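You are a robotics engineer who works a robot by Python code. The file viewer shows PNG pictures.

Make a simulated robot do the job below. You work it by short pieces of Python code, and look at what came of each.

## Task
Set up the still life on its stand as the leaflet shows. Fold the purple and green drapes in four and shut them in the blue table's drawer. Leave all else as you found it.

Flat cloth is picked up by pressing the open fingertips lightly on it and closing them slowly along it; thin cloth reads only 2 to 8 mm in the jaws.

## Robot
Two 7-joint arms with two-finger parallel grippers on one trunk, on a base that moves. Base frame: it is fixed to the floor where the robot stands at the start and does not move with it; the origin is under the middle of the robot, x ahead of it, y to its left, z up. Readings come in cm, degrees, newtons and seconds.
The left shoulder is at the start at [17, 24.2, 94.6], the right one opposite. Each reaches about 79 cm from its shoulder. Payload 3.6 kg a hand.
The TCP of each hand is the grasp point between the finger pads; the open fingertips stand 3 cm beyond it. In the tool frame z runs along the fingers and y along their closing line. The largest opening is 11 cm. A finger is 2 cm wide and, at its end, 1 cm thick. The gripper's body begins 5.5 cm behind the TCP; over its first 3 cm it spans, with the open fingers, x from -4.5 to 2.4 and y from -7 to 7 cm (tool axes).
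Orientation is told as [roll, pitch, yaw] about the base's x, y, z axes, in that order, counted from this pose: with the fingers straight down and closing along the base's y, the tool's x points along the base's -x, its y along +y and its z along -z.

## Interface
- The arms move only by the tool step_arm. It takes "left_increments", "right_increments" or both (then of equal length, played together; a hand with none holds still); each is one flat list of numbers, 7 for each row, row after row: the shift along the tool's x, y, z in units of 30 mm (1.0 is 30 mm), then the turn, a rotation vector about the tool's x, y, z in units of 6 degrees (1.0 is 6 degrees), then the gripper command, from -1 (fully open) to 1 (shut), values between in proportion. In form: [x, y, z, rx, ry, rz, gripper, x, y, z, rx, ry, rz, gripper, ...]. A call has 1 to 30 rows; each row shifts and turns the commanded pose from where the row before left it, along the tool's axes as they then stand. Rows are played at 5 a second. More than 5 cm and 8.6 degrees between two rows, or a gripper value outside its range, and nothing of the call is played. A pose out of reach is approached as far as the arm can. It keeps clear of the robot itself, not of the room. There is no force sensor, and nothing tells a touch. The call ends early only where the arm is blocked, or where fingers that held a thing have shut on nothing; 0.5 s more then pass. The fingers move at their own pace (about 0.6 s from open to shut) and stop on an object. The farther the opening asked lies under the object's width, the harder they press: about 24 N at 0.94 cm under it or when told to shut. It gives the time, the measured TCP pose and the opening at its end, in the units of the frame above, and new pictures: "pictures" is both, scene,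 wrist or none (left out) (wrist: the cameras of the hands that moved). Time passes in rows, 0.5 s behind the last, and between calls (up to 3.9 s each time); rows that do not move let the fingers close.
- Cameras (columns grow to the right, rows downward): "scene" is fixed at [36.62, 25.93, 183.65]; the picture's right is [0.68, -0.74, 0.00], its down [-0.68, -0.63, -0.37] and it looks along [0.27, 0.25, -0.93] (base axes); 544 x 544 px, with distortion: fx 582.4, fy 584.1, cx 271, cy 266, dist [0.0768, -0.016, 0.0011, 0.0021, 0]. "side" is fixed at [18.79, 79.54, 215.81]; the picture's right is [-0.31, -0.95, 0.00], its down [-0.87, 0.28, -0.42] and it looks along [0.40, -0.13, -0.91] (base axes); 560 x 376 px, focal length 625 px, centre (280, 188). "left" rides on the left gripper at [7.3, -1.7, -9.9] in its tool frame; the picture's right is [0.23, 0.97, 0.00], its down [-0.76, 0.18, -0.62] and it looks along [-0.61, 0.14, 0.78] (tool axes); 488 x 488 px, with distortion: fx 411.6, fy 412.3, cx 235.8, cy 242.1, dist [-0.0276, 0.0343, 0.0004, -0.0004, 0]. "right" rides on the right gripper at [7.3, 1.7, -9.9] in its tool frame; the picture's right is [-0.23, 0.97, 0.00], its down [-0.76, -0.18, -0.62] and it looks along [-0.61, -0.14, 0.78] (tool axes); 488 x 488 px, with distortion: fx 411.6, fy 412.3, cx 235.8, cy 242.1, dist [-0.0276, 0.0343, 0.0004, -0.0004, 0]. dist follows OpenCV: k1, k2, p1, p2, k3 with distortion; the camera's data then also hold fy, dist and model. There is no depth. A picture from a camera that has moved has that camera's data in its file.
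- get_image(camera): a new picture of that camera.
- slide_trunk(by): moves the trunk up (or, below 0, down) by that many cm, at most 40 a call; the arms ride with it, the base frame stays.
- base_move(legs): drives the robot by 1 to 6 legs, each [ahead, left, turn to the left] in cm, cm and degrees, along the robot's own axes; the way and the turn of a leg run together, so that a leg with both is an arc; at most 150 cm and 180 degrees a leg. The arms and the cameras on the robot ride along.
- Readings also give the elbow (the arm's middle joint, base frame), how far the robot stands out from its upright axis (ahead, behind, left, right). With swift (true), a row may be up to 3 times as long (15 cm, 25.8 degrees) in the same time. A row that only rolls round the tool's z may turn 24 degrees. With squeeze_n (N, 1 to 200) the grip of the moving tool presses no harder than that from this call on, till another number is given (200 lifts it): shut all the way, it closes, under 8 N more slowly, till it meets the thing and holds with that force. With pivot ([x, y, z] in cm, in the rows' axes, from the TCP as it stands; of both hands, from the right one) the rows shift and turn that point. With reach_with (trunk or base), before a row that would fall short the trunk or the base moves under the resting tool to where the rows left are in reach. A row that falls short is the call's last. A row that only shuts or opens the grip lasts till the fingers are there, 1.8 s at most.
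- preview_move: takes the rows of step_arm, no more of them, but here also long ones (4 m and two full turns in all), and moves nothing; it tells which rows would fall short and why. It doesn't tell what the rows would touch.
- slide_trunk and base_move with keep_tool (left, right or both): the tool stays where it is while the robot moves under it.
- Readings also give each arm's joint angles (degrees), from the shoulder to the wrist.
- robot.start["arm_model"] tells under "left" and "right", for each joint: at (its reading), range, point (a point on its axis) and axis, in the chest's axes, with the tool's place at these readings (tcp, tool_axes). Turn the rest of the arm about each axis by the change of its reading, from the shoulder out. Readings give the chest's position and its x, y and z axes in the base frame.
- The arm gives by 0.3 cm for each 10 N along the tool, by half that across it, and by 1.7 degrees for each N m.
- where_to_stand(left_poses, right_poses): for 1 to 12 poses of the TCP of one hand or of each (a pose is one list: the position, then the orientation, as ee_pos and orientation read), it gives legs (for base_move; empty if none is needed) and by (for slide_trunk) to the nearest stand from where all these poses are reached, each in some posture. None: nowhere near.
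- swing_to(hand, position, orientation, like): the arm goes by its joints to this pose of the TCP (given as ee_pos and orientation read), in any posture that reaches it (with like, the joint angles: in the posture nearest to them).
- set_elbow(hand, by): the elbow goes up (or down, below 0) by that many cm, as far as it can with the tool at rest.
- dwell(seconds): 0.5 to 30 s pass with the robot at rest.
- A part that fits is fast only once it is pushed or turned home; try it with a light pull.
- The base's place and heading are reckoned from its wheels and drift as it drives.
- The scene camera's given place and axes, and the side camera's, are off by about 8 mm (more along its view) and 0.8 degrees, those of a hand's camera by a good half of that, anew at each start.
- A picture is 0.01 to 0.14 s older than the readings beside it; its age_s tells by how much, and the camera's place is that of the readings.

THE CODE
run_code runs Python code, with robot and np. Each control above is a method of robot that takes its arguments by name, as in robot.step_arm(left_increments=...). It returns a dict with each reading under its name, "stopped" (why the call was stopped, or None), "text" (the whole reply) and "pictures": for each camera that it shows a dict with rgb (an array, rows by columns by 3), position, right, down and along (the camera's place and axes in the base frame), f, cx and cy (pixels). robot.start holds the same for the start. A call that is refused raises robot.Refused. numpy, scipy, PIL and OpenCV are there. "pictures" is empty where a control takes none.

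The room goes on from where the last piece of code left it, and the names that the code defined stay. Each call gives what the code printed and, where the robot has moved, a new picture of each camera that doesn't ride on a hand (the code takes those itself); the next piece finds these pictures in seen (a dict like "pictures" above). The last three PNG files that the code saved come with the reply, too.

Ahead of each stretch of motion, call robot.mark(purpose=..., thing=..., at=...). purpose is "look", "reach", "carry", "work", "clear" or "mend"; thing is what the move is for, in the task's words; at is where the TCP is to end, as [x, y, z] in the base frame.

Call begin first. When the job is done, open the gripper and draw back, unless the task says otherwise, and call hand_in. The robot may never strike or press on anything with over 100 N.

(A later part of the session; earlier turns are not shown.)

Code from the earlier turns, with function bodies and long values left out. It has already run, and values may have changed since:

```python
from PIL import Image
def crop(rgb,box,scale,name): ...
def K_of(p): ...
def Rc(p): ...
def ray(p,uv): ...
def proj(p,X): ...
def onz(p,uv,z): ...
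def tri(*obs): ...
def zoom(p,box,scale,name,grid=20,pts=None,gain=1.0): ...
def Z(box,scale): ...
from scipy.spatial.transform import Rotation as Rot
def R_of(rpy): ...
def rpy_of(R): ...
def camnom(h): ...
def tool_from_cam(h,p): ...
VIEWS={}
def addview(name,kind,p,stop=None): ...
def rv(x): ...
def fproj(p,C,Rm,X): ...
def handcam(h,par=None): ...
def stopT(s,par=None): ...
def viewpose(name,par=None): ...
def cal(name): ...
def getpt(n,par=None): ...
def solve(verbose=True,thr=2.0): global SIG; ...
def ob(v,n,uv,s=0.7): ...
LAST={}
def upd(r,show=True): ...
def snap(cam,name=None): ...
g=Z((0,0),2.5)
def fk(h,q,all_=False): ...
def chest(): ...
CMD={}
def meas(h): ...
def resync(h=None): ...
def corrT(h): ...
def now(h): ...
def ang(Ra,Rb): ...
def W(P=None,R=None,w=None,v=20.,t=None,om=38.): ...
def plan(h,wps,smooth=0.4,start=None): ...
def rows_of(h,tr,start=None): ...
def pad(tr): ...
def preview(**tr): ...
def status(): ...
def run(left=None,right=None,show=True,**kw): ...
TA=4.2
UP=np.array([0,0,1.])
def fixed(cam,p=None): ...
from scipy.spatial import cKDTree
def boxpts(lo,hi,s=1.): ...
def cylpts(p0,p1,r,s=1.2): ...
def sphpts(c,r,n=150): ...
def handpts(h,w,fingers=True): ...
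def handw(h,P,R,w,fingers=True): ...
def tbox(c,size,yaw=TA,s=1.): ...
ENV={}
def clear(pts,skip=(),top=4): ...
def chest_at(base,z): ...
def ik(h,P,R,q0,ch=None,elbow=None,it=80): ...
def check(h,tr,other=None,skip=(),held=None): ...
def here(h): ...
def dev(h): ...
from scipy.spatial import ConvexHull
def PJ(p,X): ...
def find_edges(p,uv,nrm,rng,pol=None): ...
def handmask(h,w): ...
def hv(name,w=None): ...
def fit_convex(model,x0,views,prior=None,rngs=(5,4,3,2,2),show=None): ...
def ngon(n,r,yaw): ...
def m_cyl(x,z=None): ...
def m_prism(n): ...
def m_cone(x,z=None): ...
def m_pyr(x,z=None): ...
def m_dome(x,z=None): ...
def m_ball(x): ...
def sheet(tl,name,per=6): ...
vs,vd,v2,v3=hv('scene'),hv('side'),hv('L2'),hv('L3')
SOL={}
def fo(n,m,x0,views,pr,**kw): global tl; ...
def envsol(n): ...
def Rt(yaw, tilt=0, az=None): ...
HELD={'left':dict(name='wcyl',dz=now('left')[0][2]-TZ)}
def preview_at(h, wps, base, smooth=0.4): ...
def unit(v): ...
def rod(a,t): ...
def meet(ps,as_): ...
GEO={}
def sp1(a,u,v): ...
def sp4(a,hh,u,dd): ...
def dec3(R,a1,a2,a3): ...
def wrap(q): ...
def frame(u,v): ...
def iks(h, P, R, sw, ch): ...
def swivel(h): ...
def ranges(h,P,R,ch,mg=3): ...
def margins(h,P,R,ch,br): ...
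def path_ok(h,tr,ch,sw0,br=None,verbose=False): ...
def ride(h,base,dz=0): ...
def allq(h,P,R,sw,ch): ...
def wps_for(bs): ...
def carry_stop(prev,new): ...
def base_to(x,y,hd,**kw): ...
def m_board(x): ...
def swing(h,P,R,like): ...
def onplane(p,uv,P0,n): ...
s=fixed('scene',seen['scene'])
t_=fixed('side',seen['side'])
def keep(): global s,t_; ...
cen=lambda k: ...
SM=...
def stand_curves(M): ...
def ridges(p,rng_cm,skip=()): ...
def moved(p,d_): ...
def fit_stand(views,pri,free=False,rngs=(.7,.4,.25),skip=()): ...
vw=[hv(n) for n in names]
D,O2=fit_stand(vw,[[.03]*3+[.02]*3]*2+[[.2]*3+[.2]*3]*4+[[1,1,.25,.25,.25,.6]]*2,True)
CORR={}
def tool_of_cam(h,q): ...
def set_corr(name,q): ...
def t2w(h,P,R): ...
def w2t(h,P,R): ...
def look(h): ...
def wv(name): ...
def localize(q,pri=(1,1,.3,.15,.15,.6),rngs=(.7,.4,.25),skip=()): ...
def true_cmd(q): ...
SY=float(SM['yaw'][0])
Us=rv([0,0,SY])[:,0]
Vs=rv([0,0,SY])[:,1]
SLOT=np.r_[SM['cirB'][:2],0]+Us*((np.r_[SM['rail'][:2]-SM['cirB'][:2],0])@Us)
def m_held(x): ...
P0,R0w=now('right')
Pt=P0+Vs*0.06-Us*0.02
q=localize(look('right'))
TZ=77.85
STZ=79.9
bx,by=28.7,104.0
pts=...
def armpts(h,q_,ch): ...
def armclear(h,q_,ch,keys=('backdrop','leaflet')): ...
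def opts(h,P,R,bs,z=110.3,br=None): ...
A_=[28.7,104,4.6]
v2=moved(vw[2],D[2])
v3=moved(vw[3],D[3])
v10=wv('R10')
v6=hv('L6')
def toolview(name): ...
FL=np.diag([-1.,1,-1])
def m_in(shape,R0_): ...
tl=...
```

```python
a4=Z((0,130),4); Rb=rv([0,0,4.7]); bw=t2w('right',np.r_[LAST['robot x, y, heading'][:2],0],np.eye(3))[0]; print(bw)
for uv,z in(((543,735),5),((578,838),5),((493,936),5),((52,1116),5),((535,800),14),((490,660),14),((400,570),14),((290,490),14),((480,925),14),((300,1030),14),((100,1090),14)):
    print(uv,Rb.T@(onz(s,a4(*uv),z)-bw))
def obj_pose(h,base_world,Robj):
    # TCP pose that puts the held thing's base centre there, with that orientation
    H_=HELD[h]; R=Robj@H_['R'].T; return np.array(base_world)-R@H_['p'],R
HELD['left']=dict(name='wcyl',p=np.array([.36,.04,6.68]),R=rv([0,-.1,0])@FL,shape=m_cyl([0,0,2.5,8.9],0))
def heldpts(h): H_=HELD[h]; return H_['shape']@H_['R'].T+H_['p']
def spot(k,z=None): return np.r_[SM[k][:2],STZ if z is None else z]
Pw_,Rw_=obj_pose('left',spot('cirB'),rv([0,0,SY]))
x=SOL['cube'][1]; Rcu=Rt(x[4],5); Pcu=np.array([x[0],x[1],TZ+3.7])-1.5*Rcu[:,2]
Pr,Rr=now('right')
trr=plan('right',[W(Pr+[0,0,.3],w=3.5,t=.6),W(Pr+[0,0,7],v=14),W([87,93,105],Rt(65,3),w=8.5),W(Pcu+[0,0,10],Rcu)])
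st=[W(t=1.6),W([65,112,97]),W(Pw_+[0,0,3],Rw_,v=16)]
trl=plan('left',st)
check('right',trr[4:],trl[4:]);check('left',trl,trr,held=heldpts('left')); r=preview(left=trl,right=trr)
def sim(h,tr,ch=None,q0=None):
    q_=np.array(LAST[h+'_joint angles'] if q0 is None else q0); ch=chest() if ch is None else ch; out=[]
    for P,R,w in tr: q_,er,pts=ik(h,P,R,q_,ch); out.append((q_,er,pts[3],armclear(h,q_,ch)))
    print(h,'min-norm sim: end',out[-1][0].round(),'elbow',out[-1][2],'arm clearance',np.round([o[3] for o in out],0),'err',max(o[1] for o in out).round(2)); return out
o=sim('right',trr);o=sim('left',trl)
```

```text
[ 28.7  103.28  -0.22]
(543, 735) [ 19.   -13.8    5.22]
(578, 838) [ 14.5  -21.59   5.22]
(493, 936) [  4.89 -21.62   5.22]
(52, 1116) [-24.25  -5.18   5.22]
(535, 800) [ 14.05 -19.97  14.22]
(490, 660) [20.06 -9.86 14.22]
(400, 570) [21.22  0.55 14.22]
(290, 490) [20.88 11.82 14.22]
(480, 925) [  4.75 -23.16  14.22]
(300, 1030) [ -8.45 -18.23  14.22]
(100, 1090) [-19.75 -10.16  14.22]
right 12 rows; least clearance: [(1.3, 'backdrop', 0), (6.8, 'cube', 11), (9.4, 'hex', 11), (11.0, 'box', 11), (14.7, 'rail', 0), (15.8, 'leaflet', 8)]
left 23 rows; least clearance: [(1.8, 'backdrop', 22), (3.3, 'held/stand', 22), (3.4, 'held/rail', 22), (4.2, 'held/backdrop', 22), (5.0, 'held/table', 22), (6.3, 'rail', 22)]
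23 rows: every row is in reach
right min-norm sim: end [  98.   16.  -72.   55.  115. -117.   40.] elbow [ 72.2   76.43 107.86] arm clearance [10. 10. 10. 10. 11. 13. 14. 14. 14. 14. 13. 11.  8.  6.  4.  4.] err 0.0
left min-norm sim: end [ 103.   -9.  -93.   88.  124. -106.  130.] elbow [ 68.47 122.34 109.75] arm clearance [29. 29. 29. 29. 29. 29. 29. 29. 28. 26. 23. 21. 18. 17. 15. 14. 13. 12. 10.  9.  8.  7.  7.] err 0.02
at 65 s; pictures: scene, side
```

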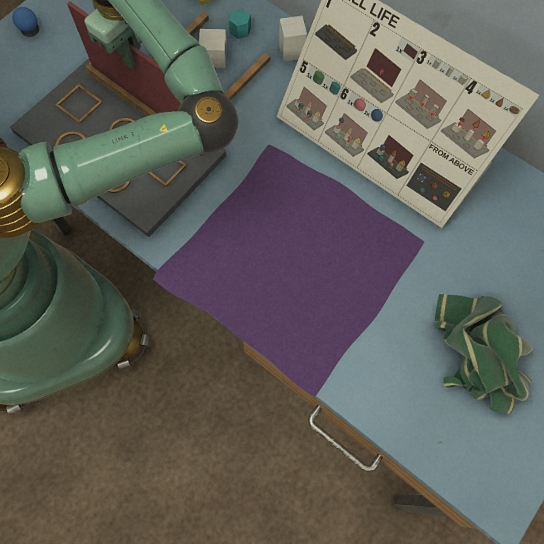

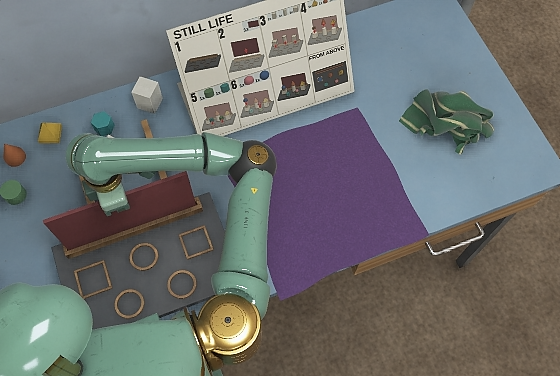

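```python
robot.mark(purpose='carry',thing='white cylinder',at=Pw_.tolist())
run(left=trl,right=trr)
qL=localize(look('left'),pri=(1,1,.3,.15,.15,.3)); qR=look('right'); print(qL['P'],rpy_of(qL['R']),swivel('right'))
zoom(qL,(0,0,488,400),2,'a.png',pts=qL['ridge']);zoom(qR,(0,0,488,400),2,'b.png',pts=PJ(qR,np.vstack([SOL[k][0](SOL[k][1]) for k in('cube','box','hex','pyr')])))
```

```text
left world [69.36 93.87 89.57] [0.  0.2 3.5] meas-cmd [-0.05 -0.09 -0.01] [-0.   0.1 -0.3] w 4.96 q [104.1, -9.6, -93.2, 88.2, 124.0, -104.9, 129.3] elb [68.5, 122.2, 110.1]
right world [96.43 95.15 93.06] [-0.1 -5.  41.7] meas-cmd [0.05 0.05 0.02] [-0.1 -0.   0.2] w 8.58 q [98.9, 15.8, -74.4, 55.4, 116.4, -115.7, 39.8] elb [72.19, 76.31, 108.31]
t 70.1 base [29.0, 103.36, 4.1] chest [37.59, 103.85, 110.33]
n 58 rms 0.18 [ 0.19 -0.12 -0.04  0.28 -0.07  0.07] {'cirB': (24, 0.53), 'sqL': (18, 0.49), 'rail-1': (7, 0.99), 'sqR': (9, 0.48)}
[69.59 93.84 89.46] [0.26 0.11 3.53] -14.271804701236228
at 70 s; pictures: scene, side, a.png, b.png
```

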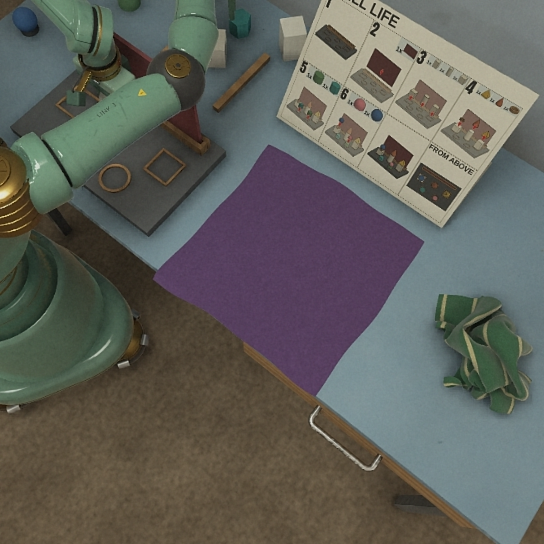

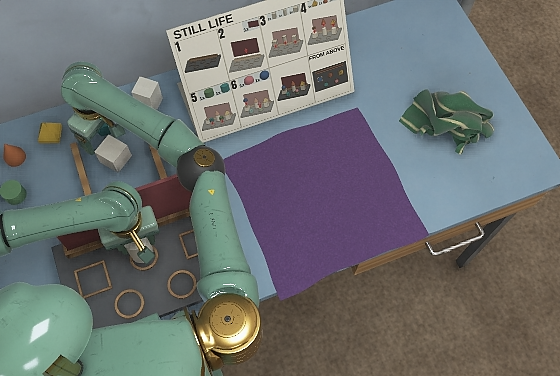

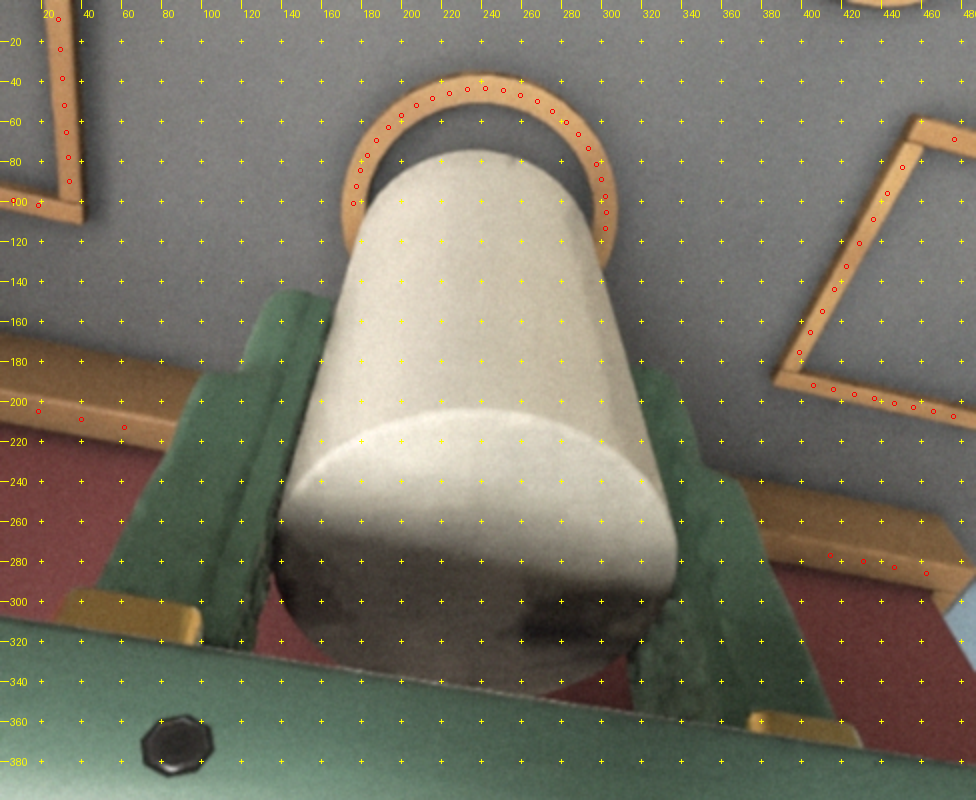

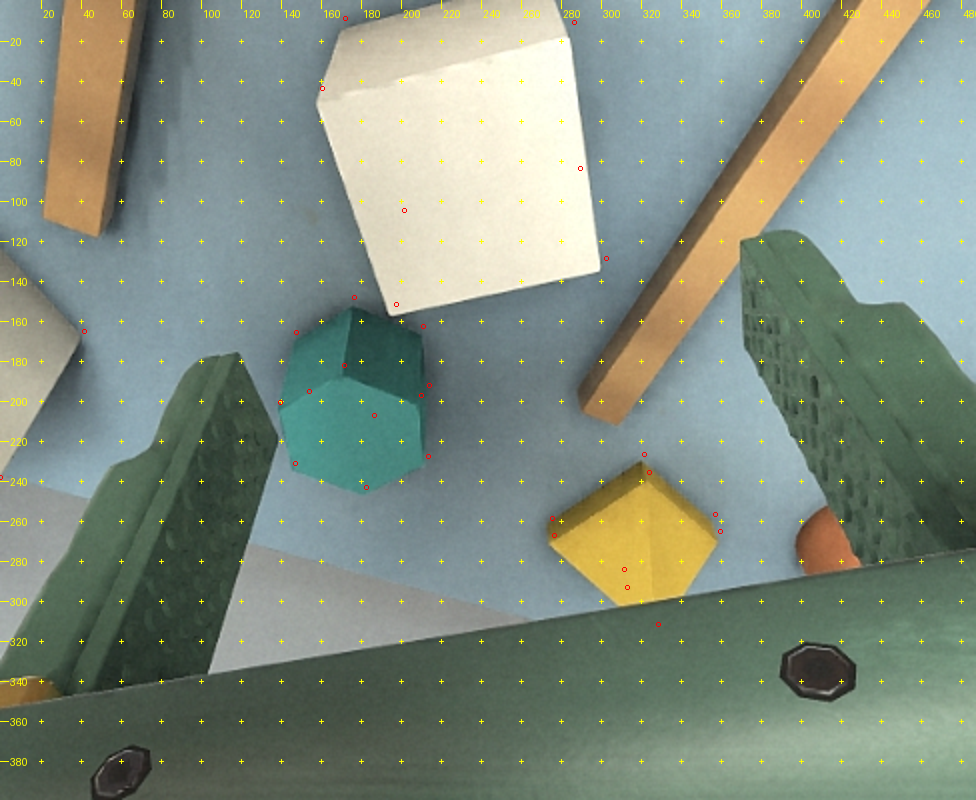

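```python
keep()
def bd_corners(lean): 
    Rl=rod(Vs,np.radians(lean)); return np.array([np.r_[SLOT[:2],STZ+1.2]+Rl@(Us*i*.4+Vs*j*15+UP*k) for i in(1,-1) for j in(1,-1) for k in(17.8,)])
pp=np.vstack([bd_corners(l) for l in(-4,0,4)])
i0=zoom(t_,(130,155,210,225),8,None,pts=PJ(t_,pp),grid=10,gain=1.3);i1=zoom(s,(130,30,210,100),8,None,pts=PJ(s,pp),grid=10,gain=1.3)
Image.fromarray(np.hstack([i0,i1])).save('a.png'); print(PJ(t_,pp))
```

```text
[[ 43.77 225.04]
 [187.83 175.46]
 [ 44.77 228.65]
 [189.08 178.84]
 [ 42.34 219.57]
 [185.95 170.36]
 [ 43.24 223.07]
 [187.15 173.62]
 [ 41.07 214.31]
 [184.14 165.5 ]
 [ 41.87 217.67]
 [185.29 168.6 ]]
at 70 s; pictures: a.png
```

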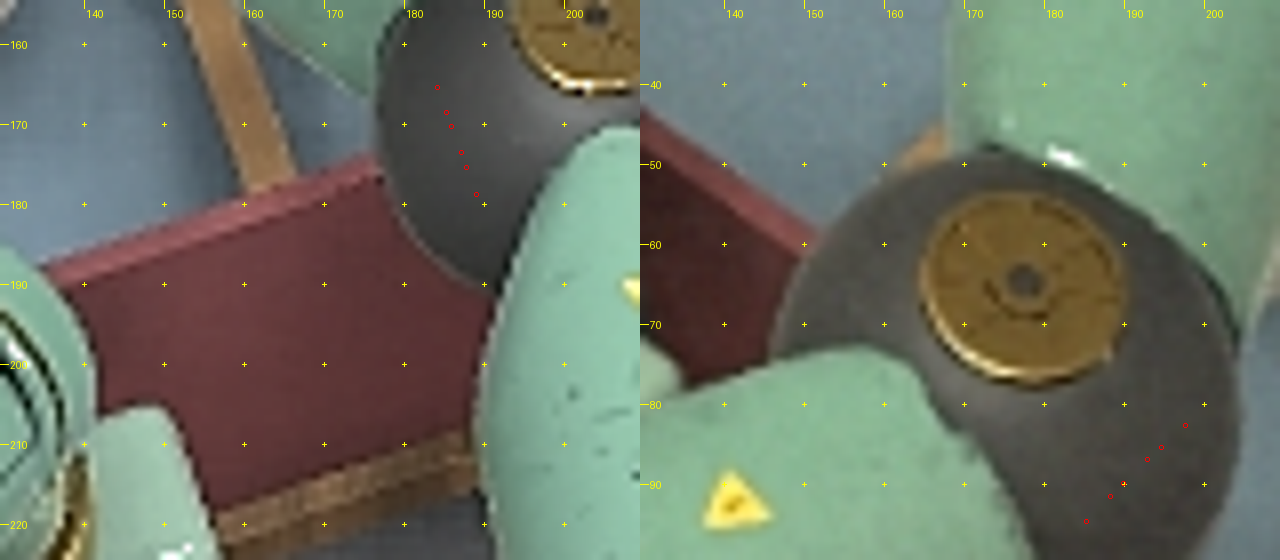

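```python
def refit(n,q,z=None,extra=(),rngs=(8,5,3,2),pz=.15):
    m,x=SOL[n]; z=TZ if z is None else z; x=np.array(x,float); yawi={'cube':4,'box':4,'hex':4,'pyr':4}.get(n)
    def mm(y):
        xx=x.copy(); xx[:2]=y[:2]
        if n=='ball': xx[2]=y[2]; return m(xx)
        if yawi: xx[yawi]=y[3]
        return m(xx,y[2])
    y,t=fit_convex(mm,[x[0],x[1],x[2] if n=='ball' else z,x[yawi] if yawi else 0],[q]+list(extra),[1,1,pz,3],rngs=rngs); print(n,y,'was',x); return y,t
tl=[]
for n in('cube','hex','pyr'):
    y,t=refit(n,qR); tl+=t
    if n=='cube': yc=y
sheet(tl,'a.png',3)
Rcu=Rt(yc[3],5); Pcu=np.array([yc[0],yc[1],yc[2]+3.7])-1.5*Rcu[:,2]
robot.mark(purpose='reach',thing='white cube',at=Pcu.tolist())
r=upd(robot.set_elbow(hand='right',by=9),False); print(r['stopped'],swivel('right'),LAST['right_elbow'],LAST['right_joint angles'],dev('right'))
true_cmd(qL)
Pw_,Rw_=obj_pose('left',spot('cirB'),rv([0,0,SY]))
trr=plan('right',[W(Pcu+[0,0,5],Rcu,v=12),W(Pcu,v=8)]); o=sim('right',trr); check('right',trr)
trl=plan('left',[W(Pw_+[0,0,1.2],Rw_,v=3),W(Pw_+[0,0,.05],v=2)],smooth=.2); check('left',trl,trr)
```

```text
cube [96.73 95.16 78.09 41.28] was [96.48 95.19  2.75  5.5  41.48]
hex [106.25  96.08  78.04  -0.23] was [106.04  96.08   2.19   3.88   0.85]
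pyr [107.89 108.72  78.79  73.09] was [108.17 109.36   2.46   5.69  73.86   1.02]
None 30.11663960064968 [71.6, 77.4, 116.68] [119.0, 13.2, -119.9, 55.0, 143.6, -87.4, 23.9] [0.12 0.11 0.02]
pose-cmd [-0.01 -0.06 -0.1 ] [-0.02  0.09 -0.35]
right min-norm sim: end [ 109.   12. -122.   52.  136.  -77.   20.] elbow [ 72.48  78.19 111.19] arm clearance [11. 11.  9.  8.  7.  6.  6.  5.] err 0.02
right 8 rows; least clearance: [(1.3, 'cube', 4), (2.4, 'table', 7), (3.6, 'st1', 7), (4.0, 'hex', 5), (9.6, 'backdrop', 1), (10.7, 'box', 0)]
left 7 rows; least clearance: [(1.7, 'backdrop', 0), (4.0, 'stand', 6), (4.7, 'rail', 6), (5.8, 'table', 6), (12.1, 'other hand', 1)]
at 72 s; pictures: scene, side, a.png
```

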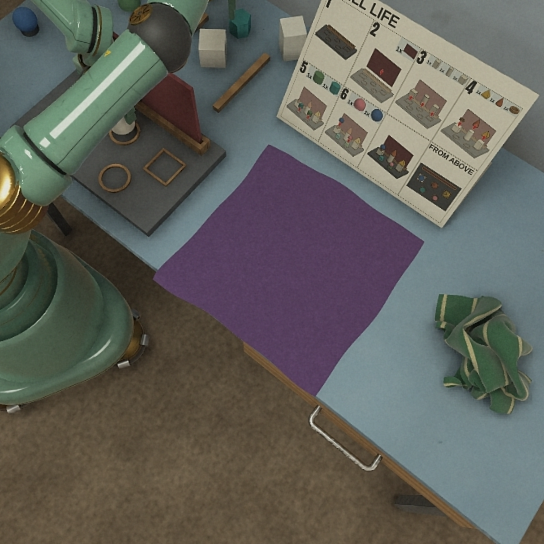

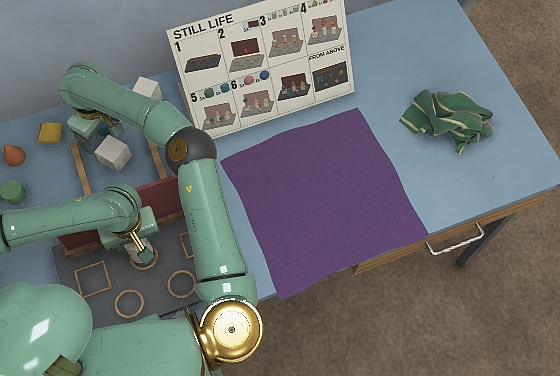

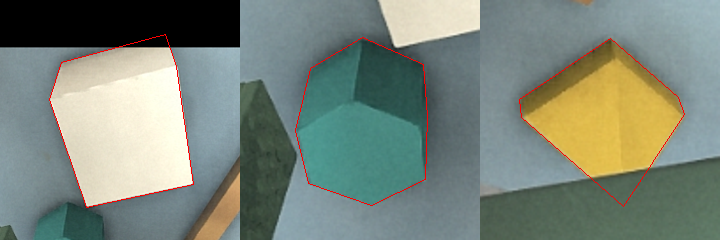

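```python
robot.mark(purpose='carry',thing='white cylinder',at=Pw_.tolist())
trr=plan('right',[W(Pcu+[0,0,5],Rcu,v=12),W(Pcu,v=8),W(t=.1),W(w=4,t=.6),W(t=.2)],smooth=.3)
run(left=trl,right=trr)
qL=localize(look('left'),pri=(.3,.3,.2,.1,.1,.2),rngs=(.3,.25)); qR=look('right'); print('cyl base',qL['P']+qL['R']@HELD['left']['p'],spot('cirB'))
Image.fromarray(np.hstack([zoom(qL,(0,0,488,400),1.6,None,grid=0),zoom(qR,(0,0,488,400),1.6,None,grid=0)])).save('a.png')
```

```text
left world [69.38 93.96 86.82] [0.2 0.2 4.1] meas-cmd [-0.02  0.01  0.19] [0.2 0.1 0.3] w 4.96 q [101.1, -9.4, -95.2, 88.4, 120.0, -102.6, 129.0] elb [68.5, 122.39, 108.31]
right world [96.71 95.12 83.37] [-0.1 -4.8 41.6] meas-cmd [0.07 0.04 0.09] [-0.2  0.1  0.3] w 5.59 q [106.7, 12.5, -116.3, 51.3, 131.9, -80.1, 21.3] elb [72.42, 77.89, 110.3]
t 74.9 base [29.0, 103.36, 4.1] chest [37.54, 103.86, 110.28]
n 43 rms 0.24 [-0.01 -0.03 -0.04  0.06 -0.03 -0.04] {'cirB': (22, 0.52), 'sqL': (15, 0.48), 'rail-1': (6, 0.99)}
cyl base [69.   94.01 80.04] [69.03 93.97 79.9 ]
at 75 s; pictures: scene, side, a.png
```

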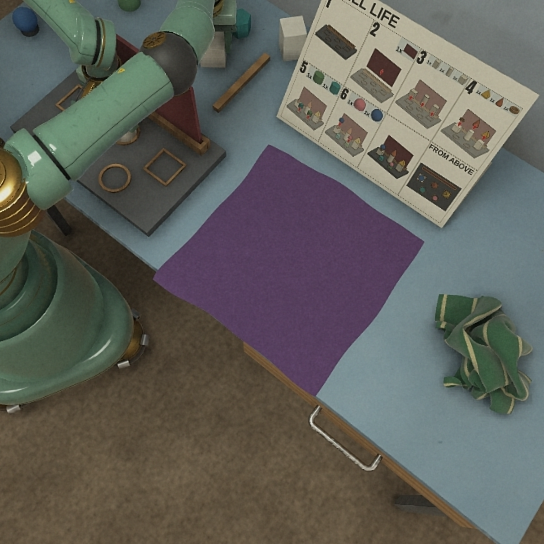

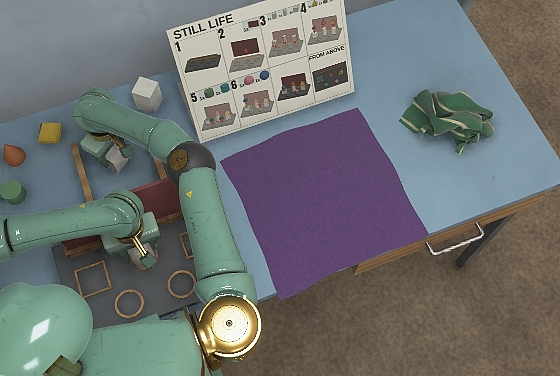

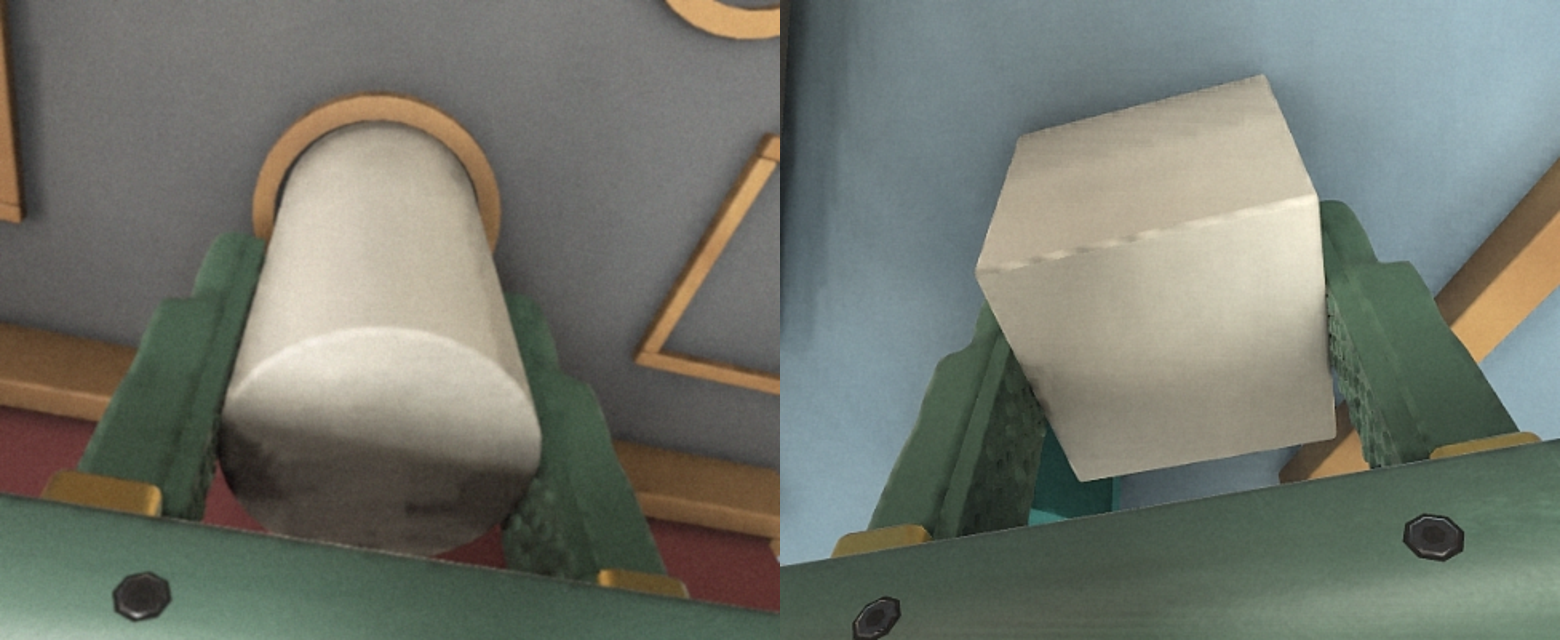

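```python
TZ=78.0;STZ=80.02
ENV['wcyl']=cylpts(spot('cirB'),spot('cirB')+[0,0,9],2.5); ENV.pop('cube')
def inhand(h,q,name,shape,Pobj,Robj,prior=(.3,.1,.15,.5,.5,.5),mask=True,rngs=(6,4,2,2)):
    R0_=q['R'].T@Robj; p0=q['R'].T@(Pobj-q['P']); tv=toolview(q['name'])
    if not mask: tv['mask']=handmask(h,30)
    xi,t=fit_convex(m_in(shape,R0_),np.r_[p0,0,0,0],[tv],prior,rngs=rngs); print('in hand',name,'guess',p0,'fit',xi)
    HELD[h]=dict(name=name,p=xi[:3],R=rv(xi[3:])@R0_,shape=shape); return t
def dense(X):
    hull=ConvexHull(X); return np.vstack([X]+[X[sx[i]]+np.linspace(0,1,6)[:,None]*(X[sx[(i+1)%3]]-X[sx[i]]) for sx in hull.simplices for i in range(3)])
tl=inhand('right',qR,'cube',m_prism(4)([0,0,2.8,5.6,0],0),yc[:3],rv([0,0,yc[3]]),mask=False)
true_cmd(qR)
Pq,Rq=obj_pose('right',spot('sqL'),rv([0,0,SY])); Pl,Rl=now('left'); Pr,Rr=now('right'); print(Pq,rpy_of(Rq))
trl=plan('left',[W(Pl+[0,0,.15],w=7.5,t=.6),W(Pl+[-.3,0,7.5],v=14),W([66,122,96],w=7),W([80,131,94]),W([90,133.5,90],Rt(TA))])
trr=plan('right',[W(Pr+[0,0,4],v=10),W([92,95,105]),W([83,97,107]),W([69,104,107],Rq),W(Pq+[-.3,0,12]),W(Pq+[0,0,2.2],v=14)])
check('left',trl[3:],trr[3:]);check('right',trr,trl,held=dense(heldpts('right')));o=sim('right',trr);o=sim('left',trl); r=preview(left=trl,right=trr)
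sheet(tl,'a.png',1); Image.open('a.png').resize((480,480),Image.BICUBIC).save('a.png')
```

```text
in hand cube guess [ 0.35 -0.04  5.29] fit [ 0.23 -0.02  5.72  0.04 -0.13 -0.31]
pose-cmd [0.01 0.06 0.1 ] [-0.22  0.12  0.26]
[ 66.98 105.89  85.73] [-0.02 -4.64  3.75]
left 19 rows; least clearance: [(1.0, 'wcyl', 0), (1.8, 'backdrop', 0), (4.8, 'stand', 0), (4.9, 'other hand', 7), (5.0, 'rail', 0), (8.5, 'ball', 13)]
right 22 rows; least clearance: [(0.2, 'held/table', 0), (2.3, 'held/backdrop', 10), (2.6, 'held/stand', 21), (2.8, 'table', 0), (3.1, 'held/hex', 0), (3.9, 'held/rail', 21)]
right min-norm sim: end [ 145.   -5. -131.  119.  125.  -45.  110.] elbow [ 65.28  86.3  128.75] arm clearance [ 5.  6.  8. 10. 13. 15. 18. 20. 22. 23. 23. 23. 23. 23. 23. 20. 17. 15. 12. 10.  8.  8.] err 0.02
left min-norm sim: end [  97.   33.  -79.   67.  121. -115.   71.] elbow [ 64.23 144.49 107.05] arm clearance [ 5.  5.  5.  5.  7.  9. 11. 11. 12. 12. 12. 13. 15. 17. 17. 18. 19. 21. 22. 23. 24. 25.] err 0.01
22 rows: every row is in reach
at 75 s; pictures: scene, side, a.png
```

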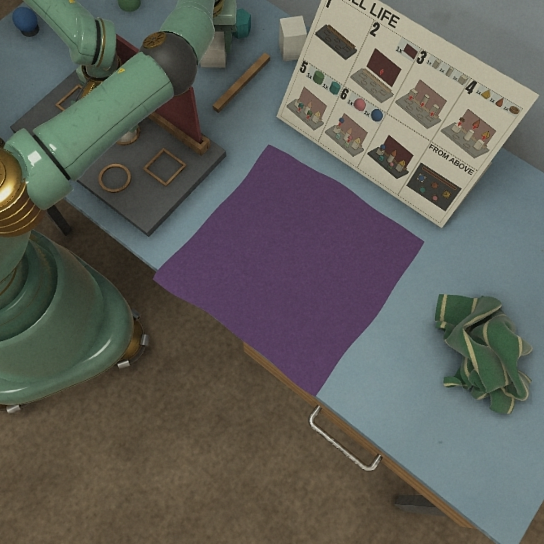

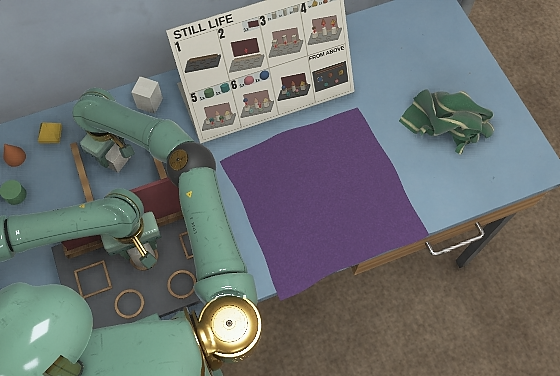

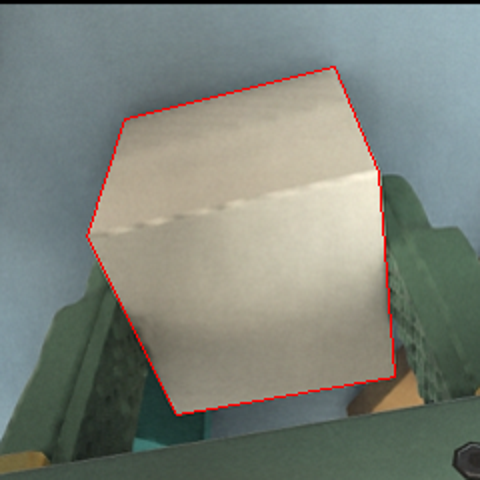

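```python
robot.mark(purpose='carry',thing='white cube',at=Pq.tolist())
run(left=trl,right=trr)
qR=localize(look('right'),pri=(1,1,.3,.15,.15,.3)); qL=look('left'); true_cmd(qR)
tl=inhand('right',qR,'cube',HELD['right']['shape'],qR['P']+qR['R']@HELD['right']['p'],qR['R']@HELD['right']['R'],mask=False,rngs=(3,2,2))
print('cube base',qR['P']+qR['R']@HELD['right']['p'],Rot.from_matrix(qR['R']@HELD['right']['R']).as_euler('xyz',degrees=True),spot('sqL'))
Image.fromarray(np.hstack([zoom(qL,(0,0,488,400),1.6,None,grid=0,pts=PJ(qL,m_cyl(SOL['ring'][1])[::4])),zoom(qR,(0,0,488,400),1.6,None,grid=0,pts=qR['ridge'])])).save('a.png')
```

```text
left world [ 89.75 133.7   90.11] [0.1 0.1 4.4] meas-cmd [-0.24  0.21  0.11] [0.1 0.1 0.2] w 7.18 q [96.8, 33.5, -79.8, 68.4, 120.9, -115.2, 71.8] elb [64.0, 144.89, 107.17]
right world [ 66.98 105.99  87.74] [-0.1 -5.   3.7] meas-cmd [ 0.    0.1  -0.19] [-0.1 -0.4 -0.1] w 5.59 q [132.8, 3.7, -121.5, 118.8, 117.3, -62.9, 123.0] elb [69.1, 82.4, 123.89]
t 79.8 base [29.0, 103.36, 4.1] chest [37.55, 103.89, 110.33]
n 28 rms 0.14 [-0.12  0.08  0.02  0.    0.    0.08] {'cirB': (9, 0.52), 'sqL': (11, 0.44), 'cirFL': (6, 0.51), 'rail-1': (2, 0.97)}
pose-cmd [-0.06  0.12 -0.18] [-0.16 -0.36 -0.12]
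in hand cube guess [ 0.23 -0.02  5.72] fit [ 0.23 -0.02  5.7  -0.02 -0.04 -0.05]
cube base [ 67.06 106.08  82.07] [-0.16 -0.39  3.82] [ 67.21 105.88  80.02]
at 80 s; pictures: scene, side, a.png
```

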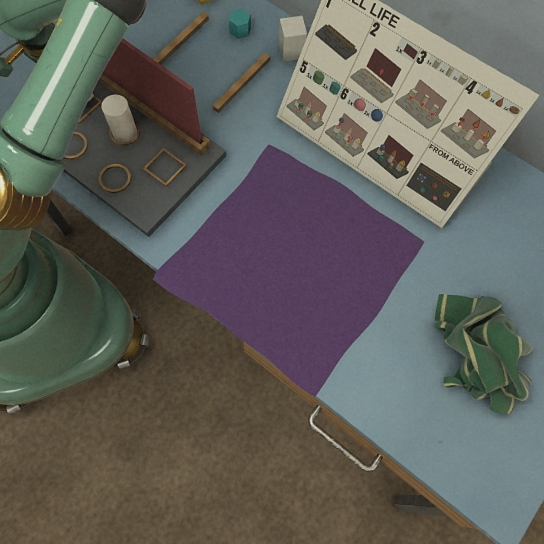

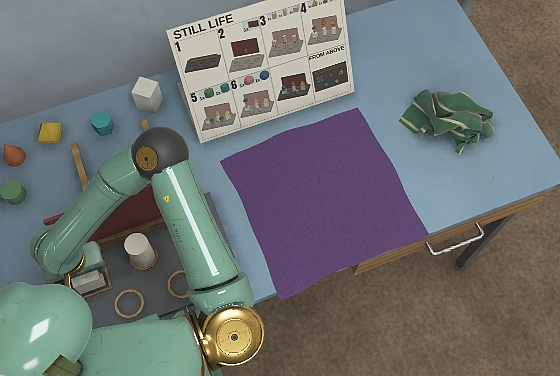

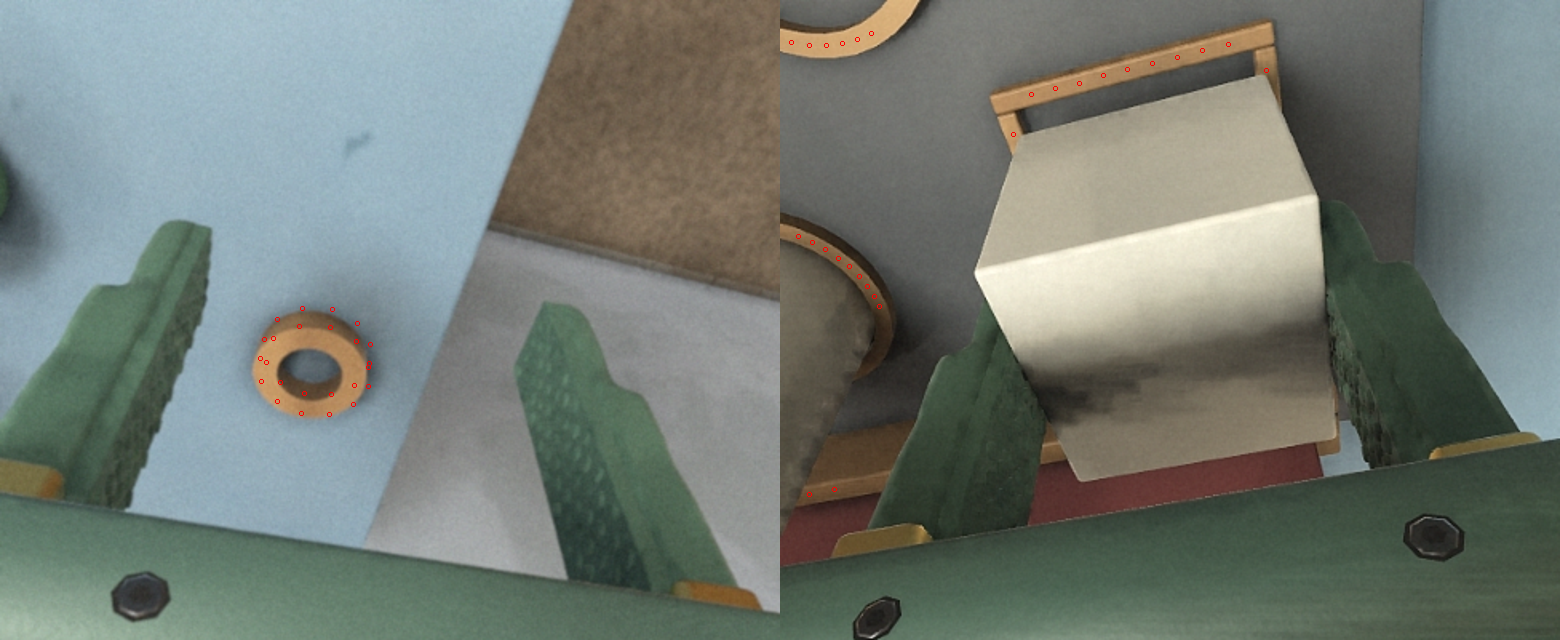

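```python
def seat(h,base,Robj,over=.05,pre=.9):
    P,R=obj_pose(h,base,Robj); return plan(h,[W(P+[0,0,pre],R,t=.6),W(P+[0,0,over],v=2)],smooth=.2)
def report(h,q):
    H_=HELD[h]; print(H_['name'],'base',q['P']+q['R']@H_['p'],Rot.from_matrix(q['R']@H_['R']).as_euler('xyz',degrees=True),'give',VIEWS[q['name']]['P']-CMD[h][0])
run(right=seat('right',spot('sqL'),rv([0,0,SY]),over=-.05),show=False)
qR=localize(look('right'),pri=(.2,.2,.15,.1,.1,.2),rngs=(.3,.25)); report('right',qR)
zoom(qR,(60,0,420,330),2.5,'a.png',grid=0)
```

```text
n 24 rms 0.32 [-0.03 -0.02 -0.04  0.    0.   -0.06] {'cirB': (9, 0.52), 'sqL': (9, 0.43), 'cirFL': (6, 0.51)}
cube base [ 67.22 105.86  79.98] [ 0.18 -0.01  3.77] give [ 0.03 -0.01  0.05]
at 81 s; pictures: scene, side, a.png
```

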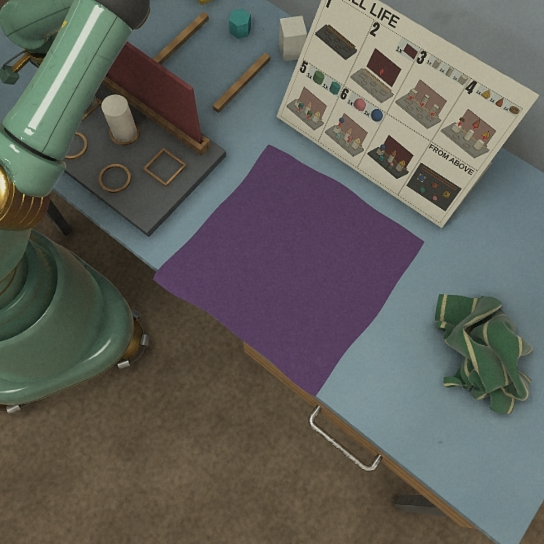

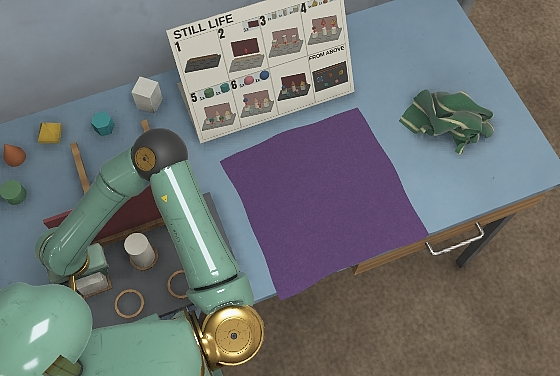

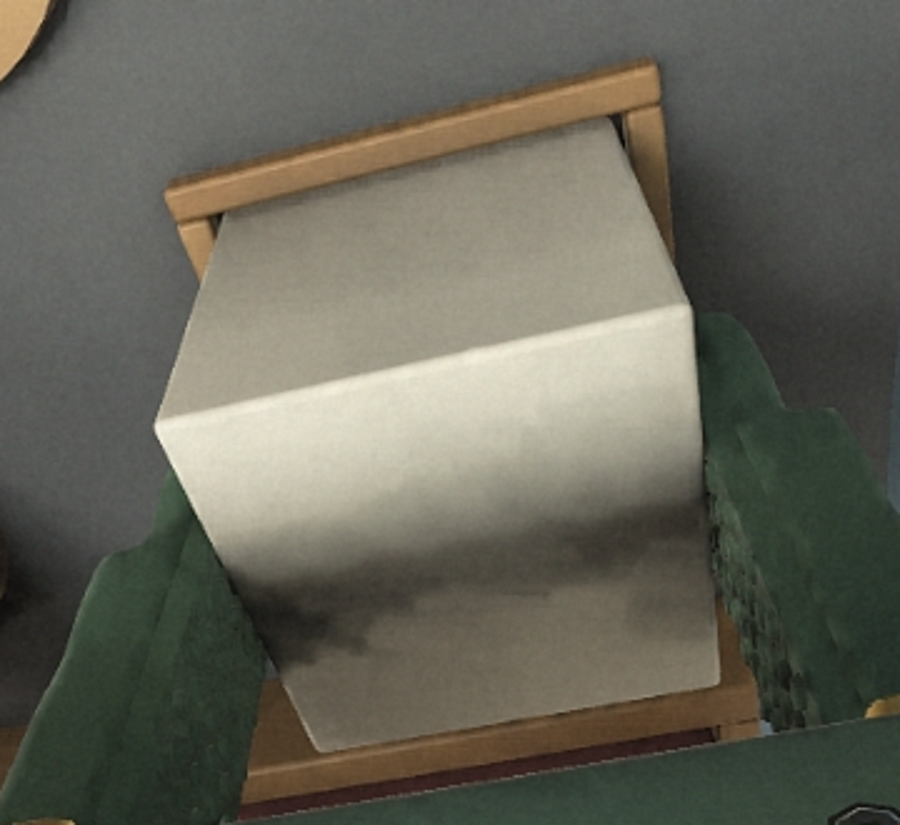

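```python
ENV['cube']=tbox(spot('sqL'),[5.6,5.6,5.6],SY)
for nm,pp in(('collar',((103,490),(111,540),(108,600),(85,660),(45,700),(0,718))),('pedestal',((130,405),(190,450),(228,540),(222,640),(180,740),(100,815),(0,848))),('gold',((68,545),(55,595),(30,630),(0,660)))):
    for z in(30,40,50,60,70,80):
        rr=np.linalg.norm(onz(s,np.array([a4(*u) for u in pp]),z)[:,:2]-bw[:2],axis=1); print(nm,z,rr.round(1))
keep(); zoom(s,(0,150,120,330),6,'a.png',gain=1.5,grid=0)
B_=[35,103,11]
x=SOL['box'][1]; Rbx=Rt(x[4]-90,15); Pbx=np.array([x[0],x[1],TZ+5.2])-1.5*Rbx[:,2]
print(opts('right',Pbx,Rbx,B_)); print(opts('right',Pbx+[0,0,8],Rbx,B_)); print(opts('left',np.array([98,133.8,81.3]),Rt(5,5),B_))
print(clear(handw('right',Pbx,Rbx,8)))
```

```text
collar 30 [17.5 13.6  9.2  5.6  5.7  8.2]
collar 40 [13.   9.6  5.6  1.6  1.7  4.4]
collar 50 [10.   8.   6.4  5.8  5.7  5.7]
collar 60 [10.3 10.1 10.5 11.1 11.  10.4]
collar 70 [13.5 14.4 15.6 16.4 16.4 15.6]
collar 80 [18.1 19.5 20.9 21.8 21.8 21. ]
pedestal 30 [23.8 20.2 14.3  8.3  4.1  6.3 10.8]
pedestal 40 [19.1 16.8 13.   9.8  8.8  9.6 11.1]
pedestal 50 [15.6 15.  13.9 13.2 13.5 13.8 13.6]
pedestal 60 [14.  15.4 16.5 17.4 18.3 18.4 17.3]
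pedestal 70 [15.1 17.8 20.3 22.  23.2 23.1 21.6]
pedestal 80 [18.4 21.6 24.7 26.7 28.  27.8 26.2]
gold 30 [14.1 11.   9.8  9.9]
gold 40 [9.2 5.8 4.2 4.4]
gold 50 [6.2 3.6 1.9 2.1]
gold 60 [7.8 7.6 7.4 7.4]
gold 70 [12.4 13.  13.1 13.1]
gold 80 [17.8 18.6 18.8 18.8]
L=55.9 | -10: m53 c2 (94,-101,103) | 10: m46 c5 (106,-89,101) | 30: m23 c6 (119,-77,97) | 50: m2 c7 (135,-65,90) | 70: -
L=55.5 | -10: m52 c5 (103,-111,108) | 10: m45 c8 (114,-98,104) | 30: m22 c9 (127,-85,98) | 50: m1 c9 (141,-73,90) | 70: -
L=56.2 | -10: m42 c25 (104,-97,57) | 10: m42 c25 (116,-85,53) | 30: m24 c25 (130,-74,47) | 50: m5 c24 (148,-64,39) | 70: -
[(1.5, 'box'), (3.5, 'table'), (4.6, 'leaflet'), (5.8, 'st2')]
at 81 s; pictures: a.png
```

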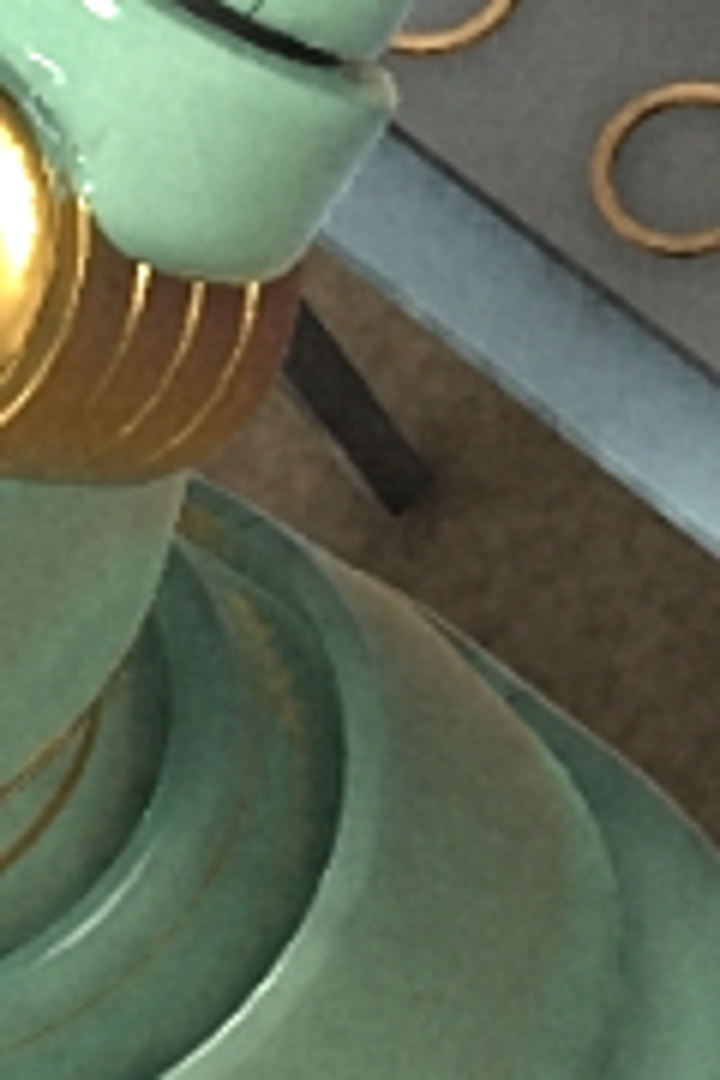

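```python
HELD.pop('right');HELD.pop('left')
Pr,Rr=now('right')
trr=plan('right',[W(Pr+[0,0,.1],w=8,t=.6),W(Pr+[-1,0,8],v=14),W([67,101,103]),W([76,94,106],Rt(-15,10)),W([93,83,105],Rt(-45,15))])
check('right',trr[3:],here('left'));o=sim('right',trr); r=preview(right=trr)
if 'every row' in r['text']:
    robot.mark(purpose='reach',thing='tall white box',at=Pbx.tolist())
    run(right=trr,show=False)
    def base_w(x,y,hd,**kw):
        Rd,t=CORR['right']; p=Rd.T@(np.array([x,y,0.])-t); return base_to(p[0],p[1],hd-np.degrees(np.arctan2(Rd[1,0],Rd[0,0])),**kw)
    r=base_w(34,103,13,keep_tool='left'); status()
    qR=look('right');qL=look('left')
    Image.fromarray(np.hstack([zoom(qL,(0,0,488,400),1.6,None,grid=0,pts=PJ(qL,m_cyl(SOL['ring'][1])[::4])),zoom(qR,(0,0,488,400),1.6,None,grid=0,pts=PJ(qR,np.vstack([SOL[k][0](SOL[k][1]) for k in('box','hex')])))])).save('a.png')
```

```text
right 16 rows; least clearance: [(1.0, 'cube', 0), (3.3, 'backdrop', 8), (3.6, 'stand', 0), (3.9, 'wcyl', 0), (11.0, 'rail', 3), (12.2, 'leaflet', 15)]
right min-norm sim: end [ 143.   25. -134.   76.  143.  -93.  114.] elbow [ 65.56  70.25 127.01] arm clearance [ 6.  6.  6.  7.  8. 10. 13. 15. 18. 20. 21. 21. 21. 21. 21. 22. 22. 22. 22.] err 0.01
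19 rows: every row is in reach
left world [ 89.84 133.52  90.06] [ 0.3 -0.1  4.2] meas-cmd [0. 0. 0.] [0. 0. 0.] w 7.18 q [97.3, 28.5, -81.5, 75.8, 121.6, -115.2, 76.2] elb [65.1, 146.7, 107.11]
right world [100.78  91.58 104.86] [ -0.1 -14.6 -36.8] meas-cmd [0. 0. 0.] [0. 0. 0.] w 7.99 q [137.4, 29.2, -122.2, 75.6, 138.8, -102.0, 119.3] elb [76.29, 73.69, 124.41]
t 87.8 base [34.38, 102.63, 11.9] chest [42.84, 104.63, 110.25]
at 88 s; pictures: scene, side, a.png
```

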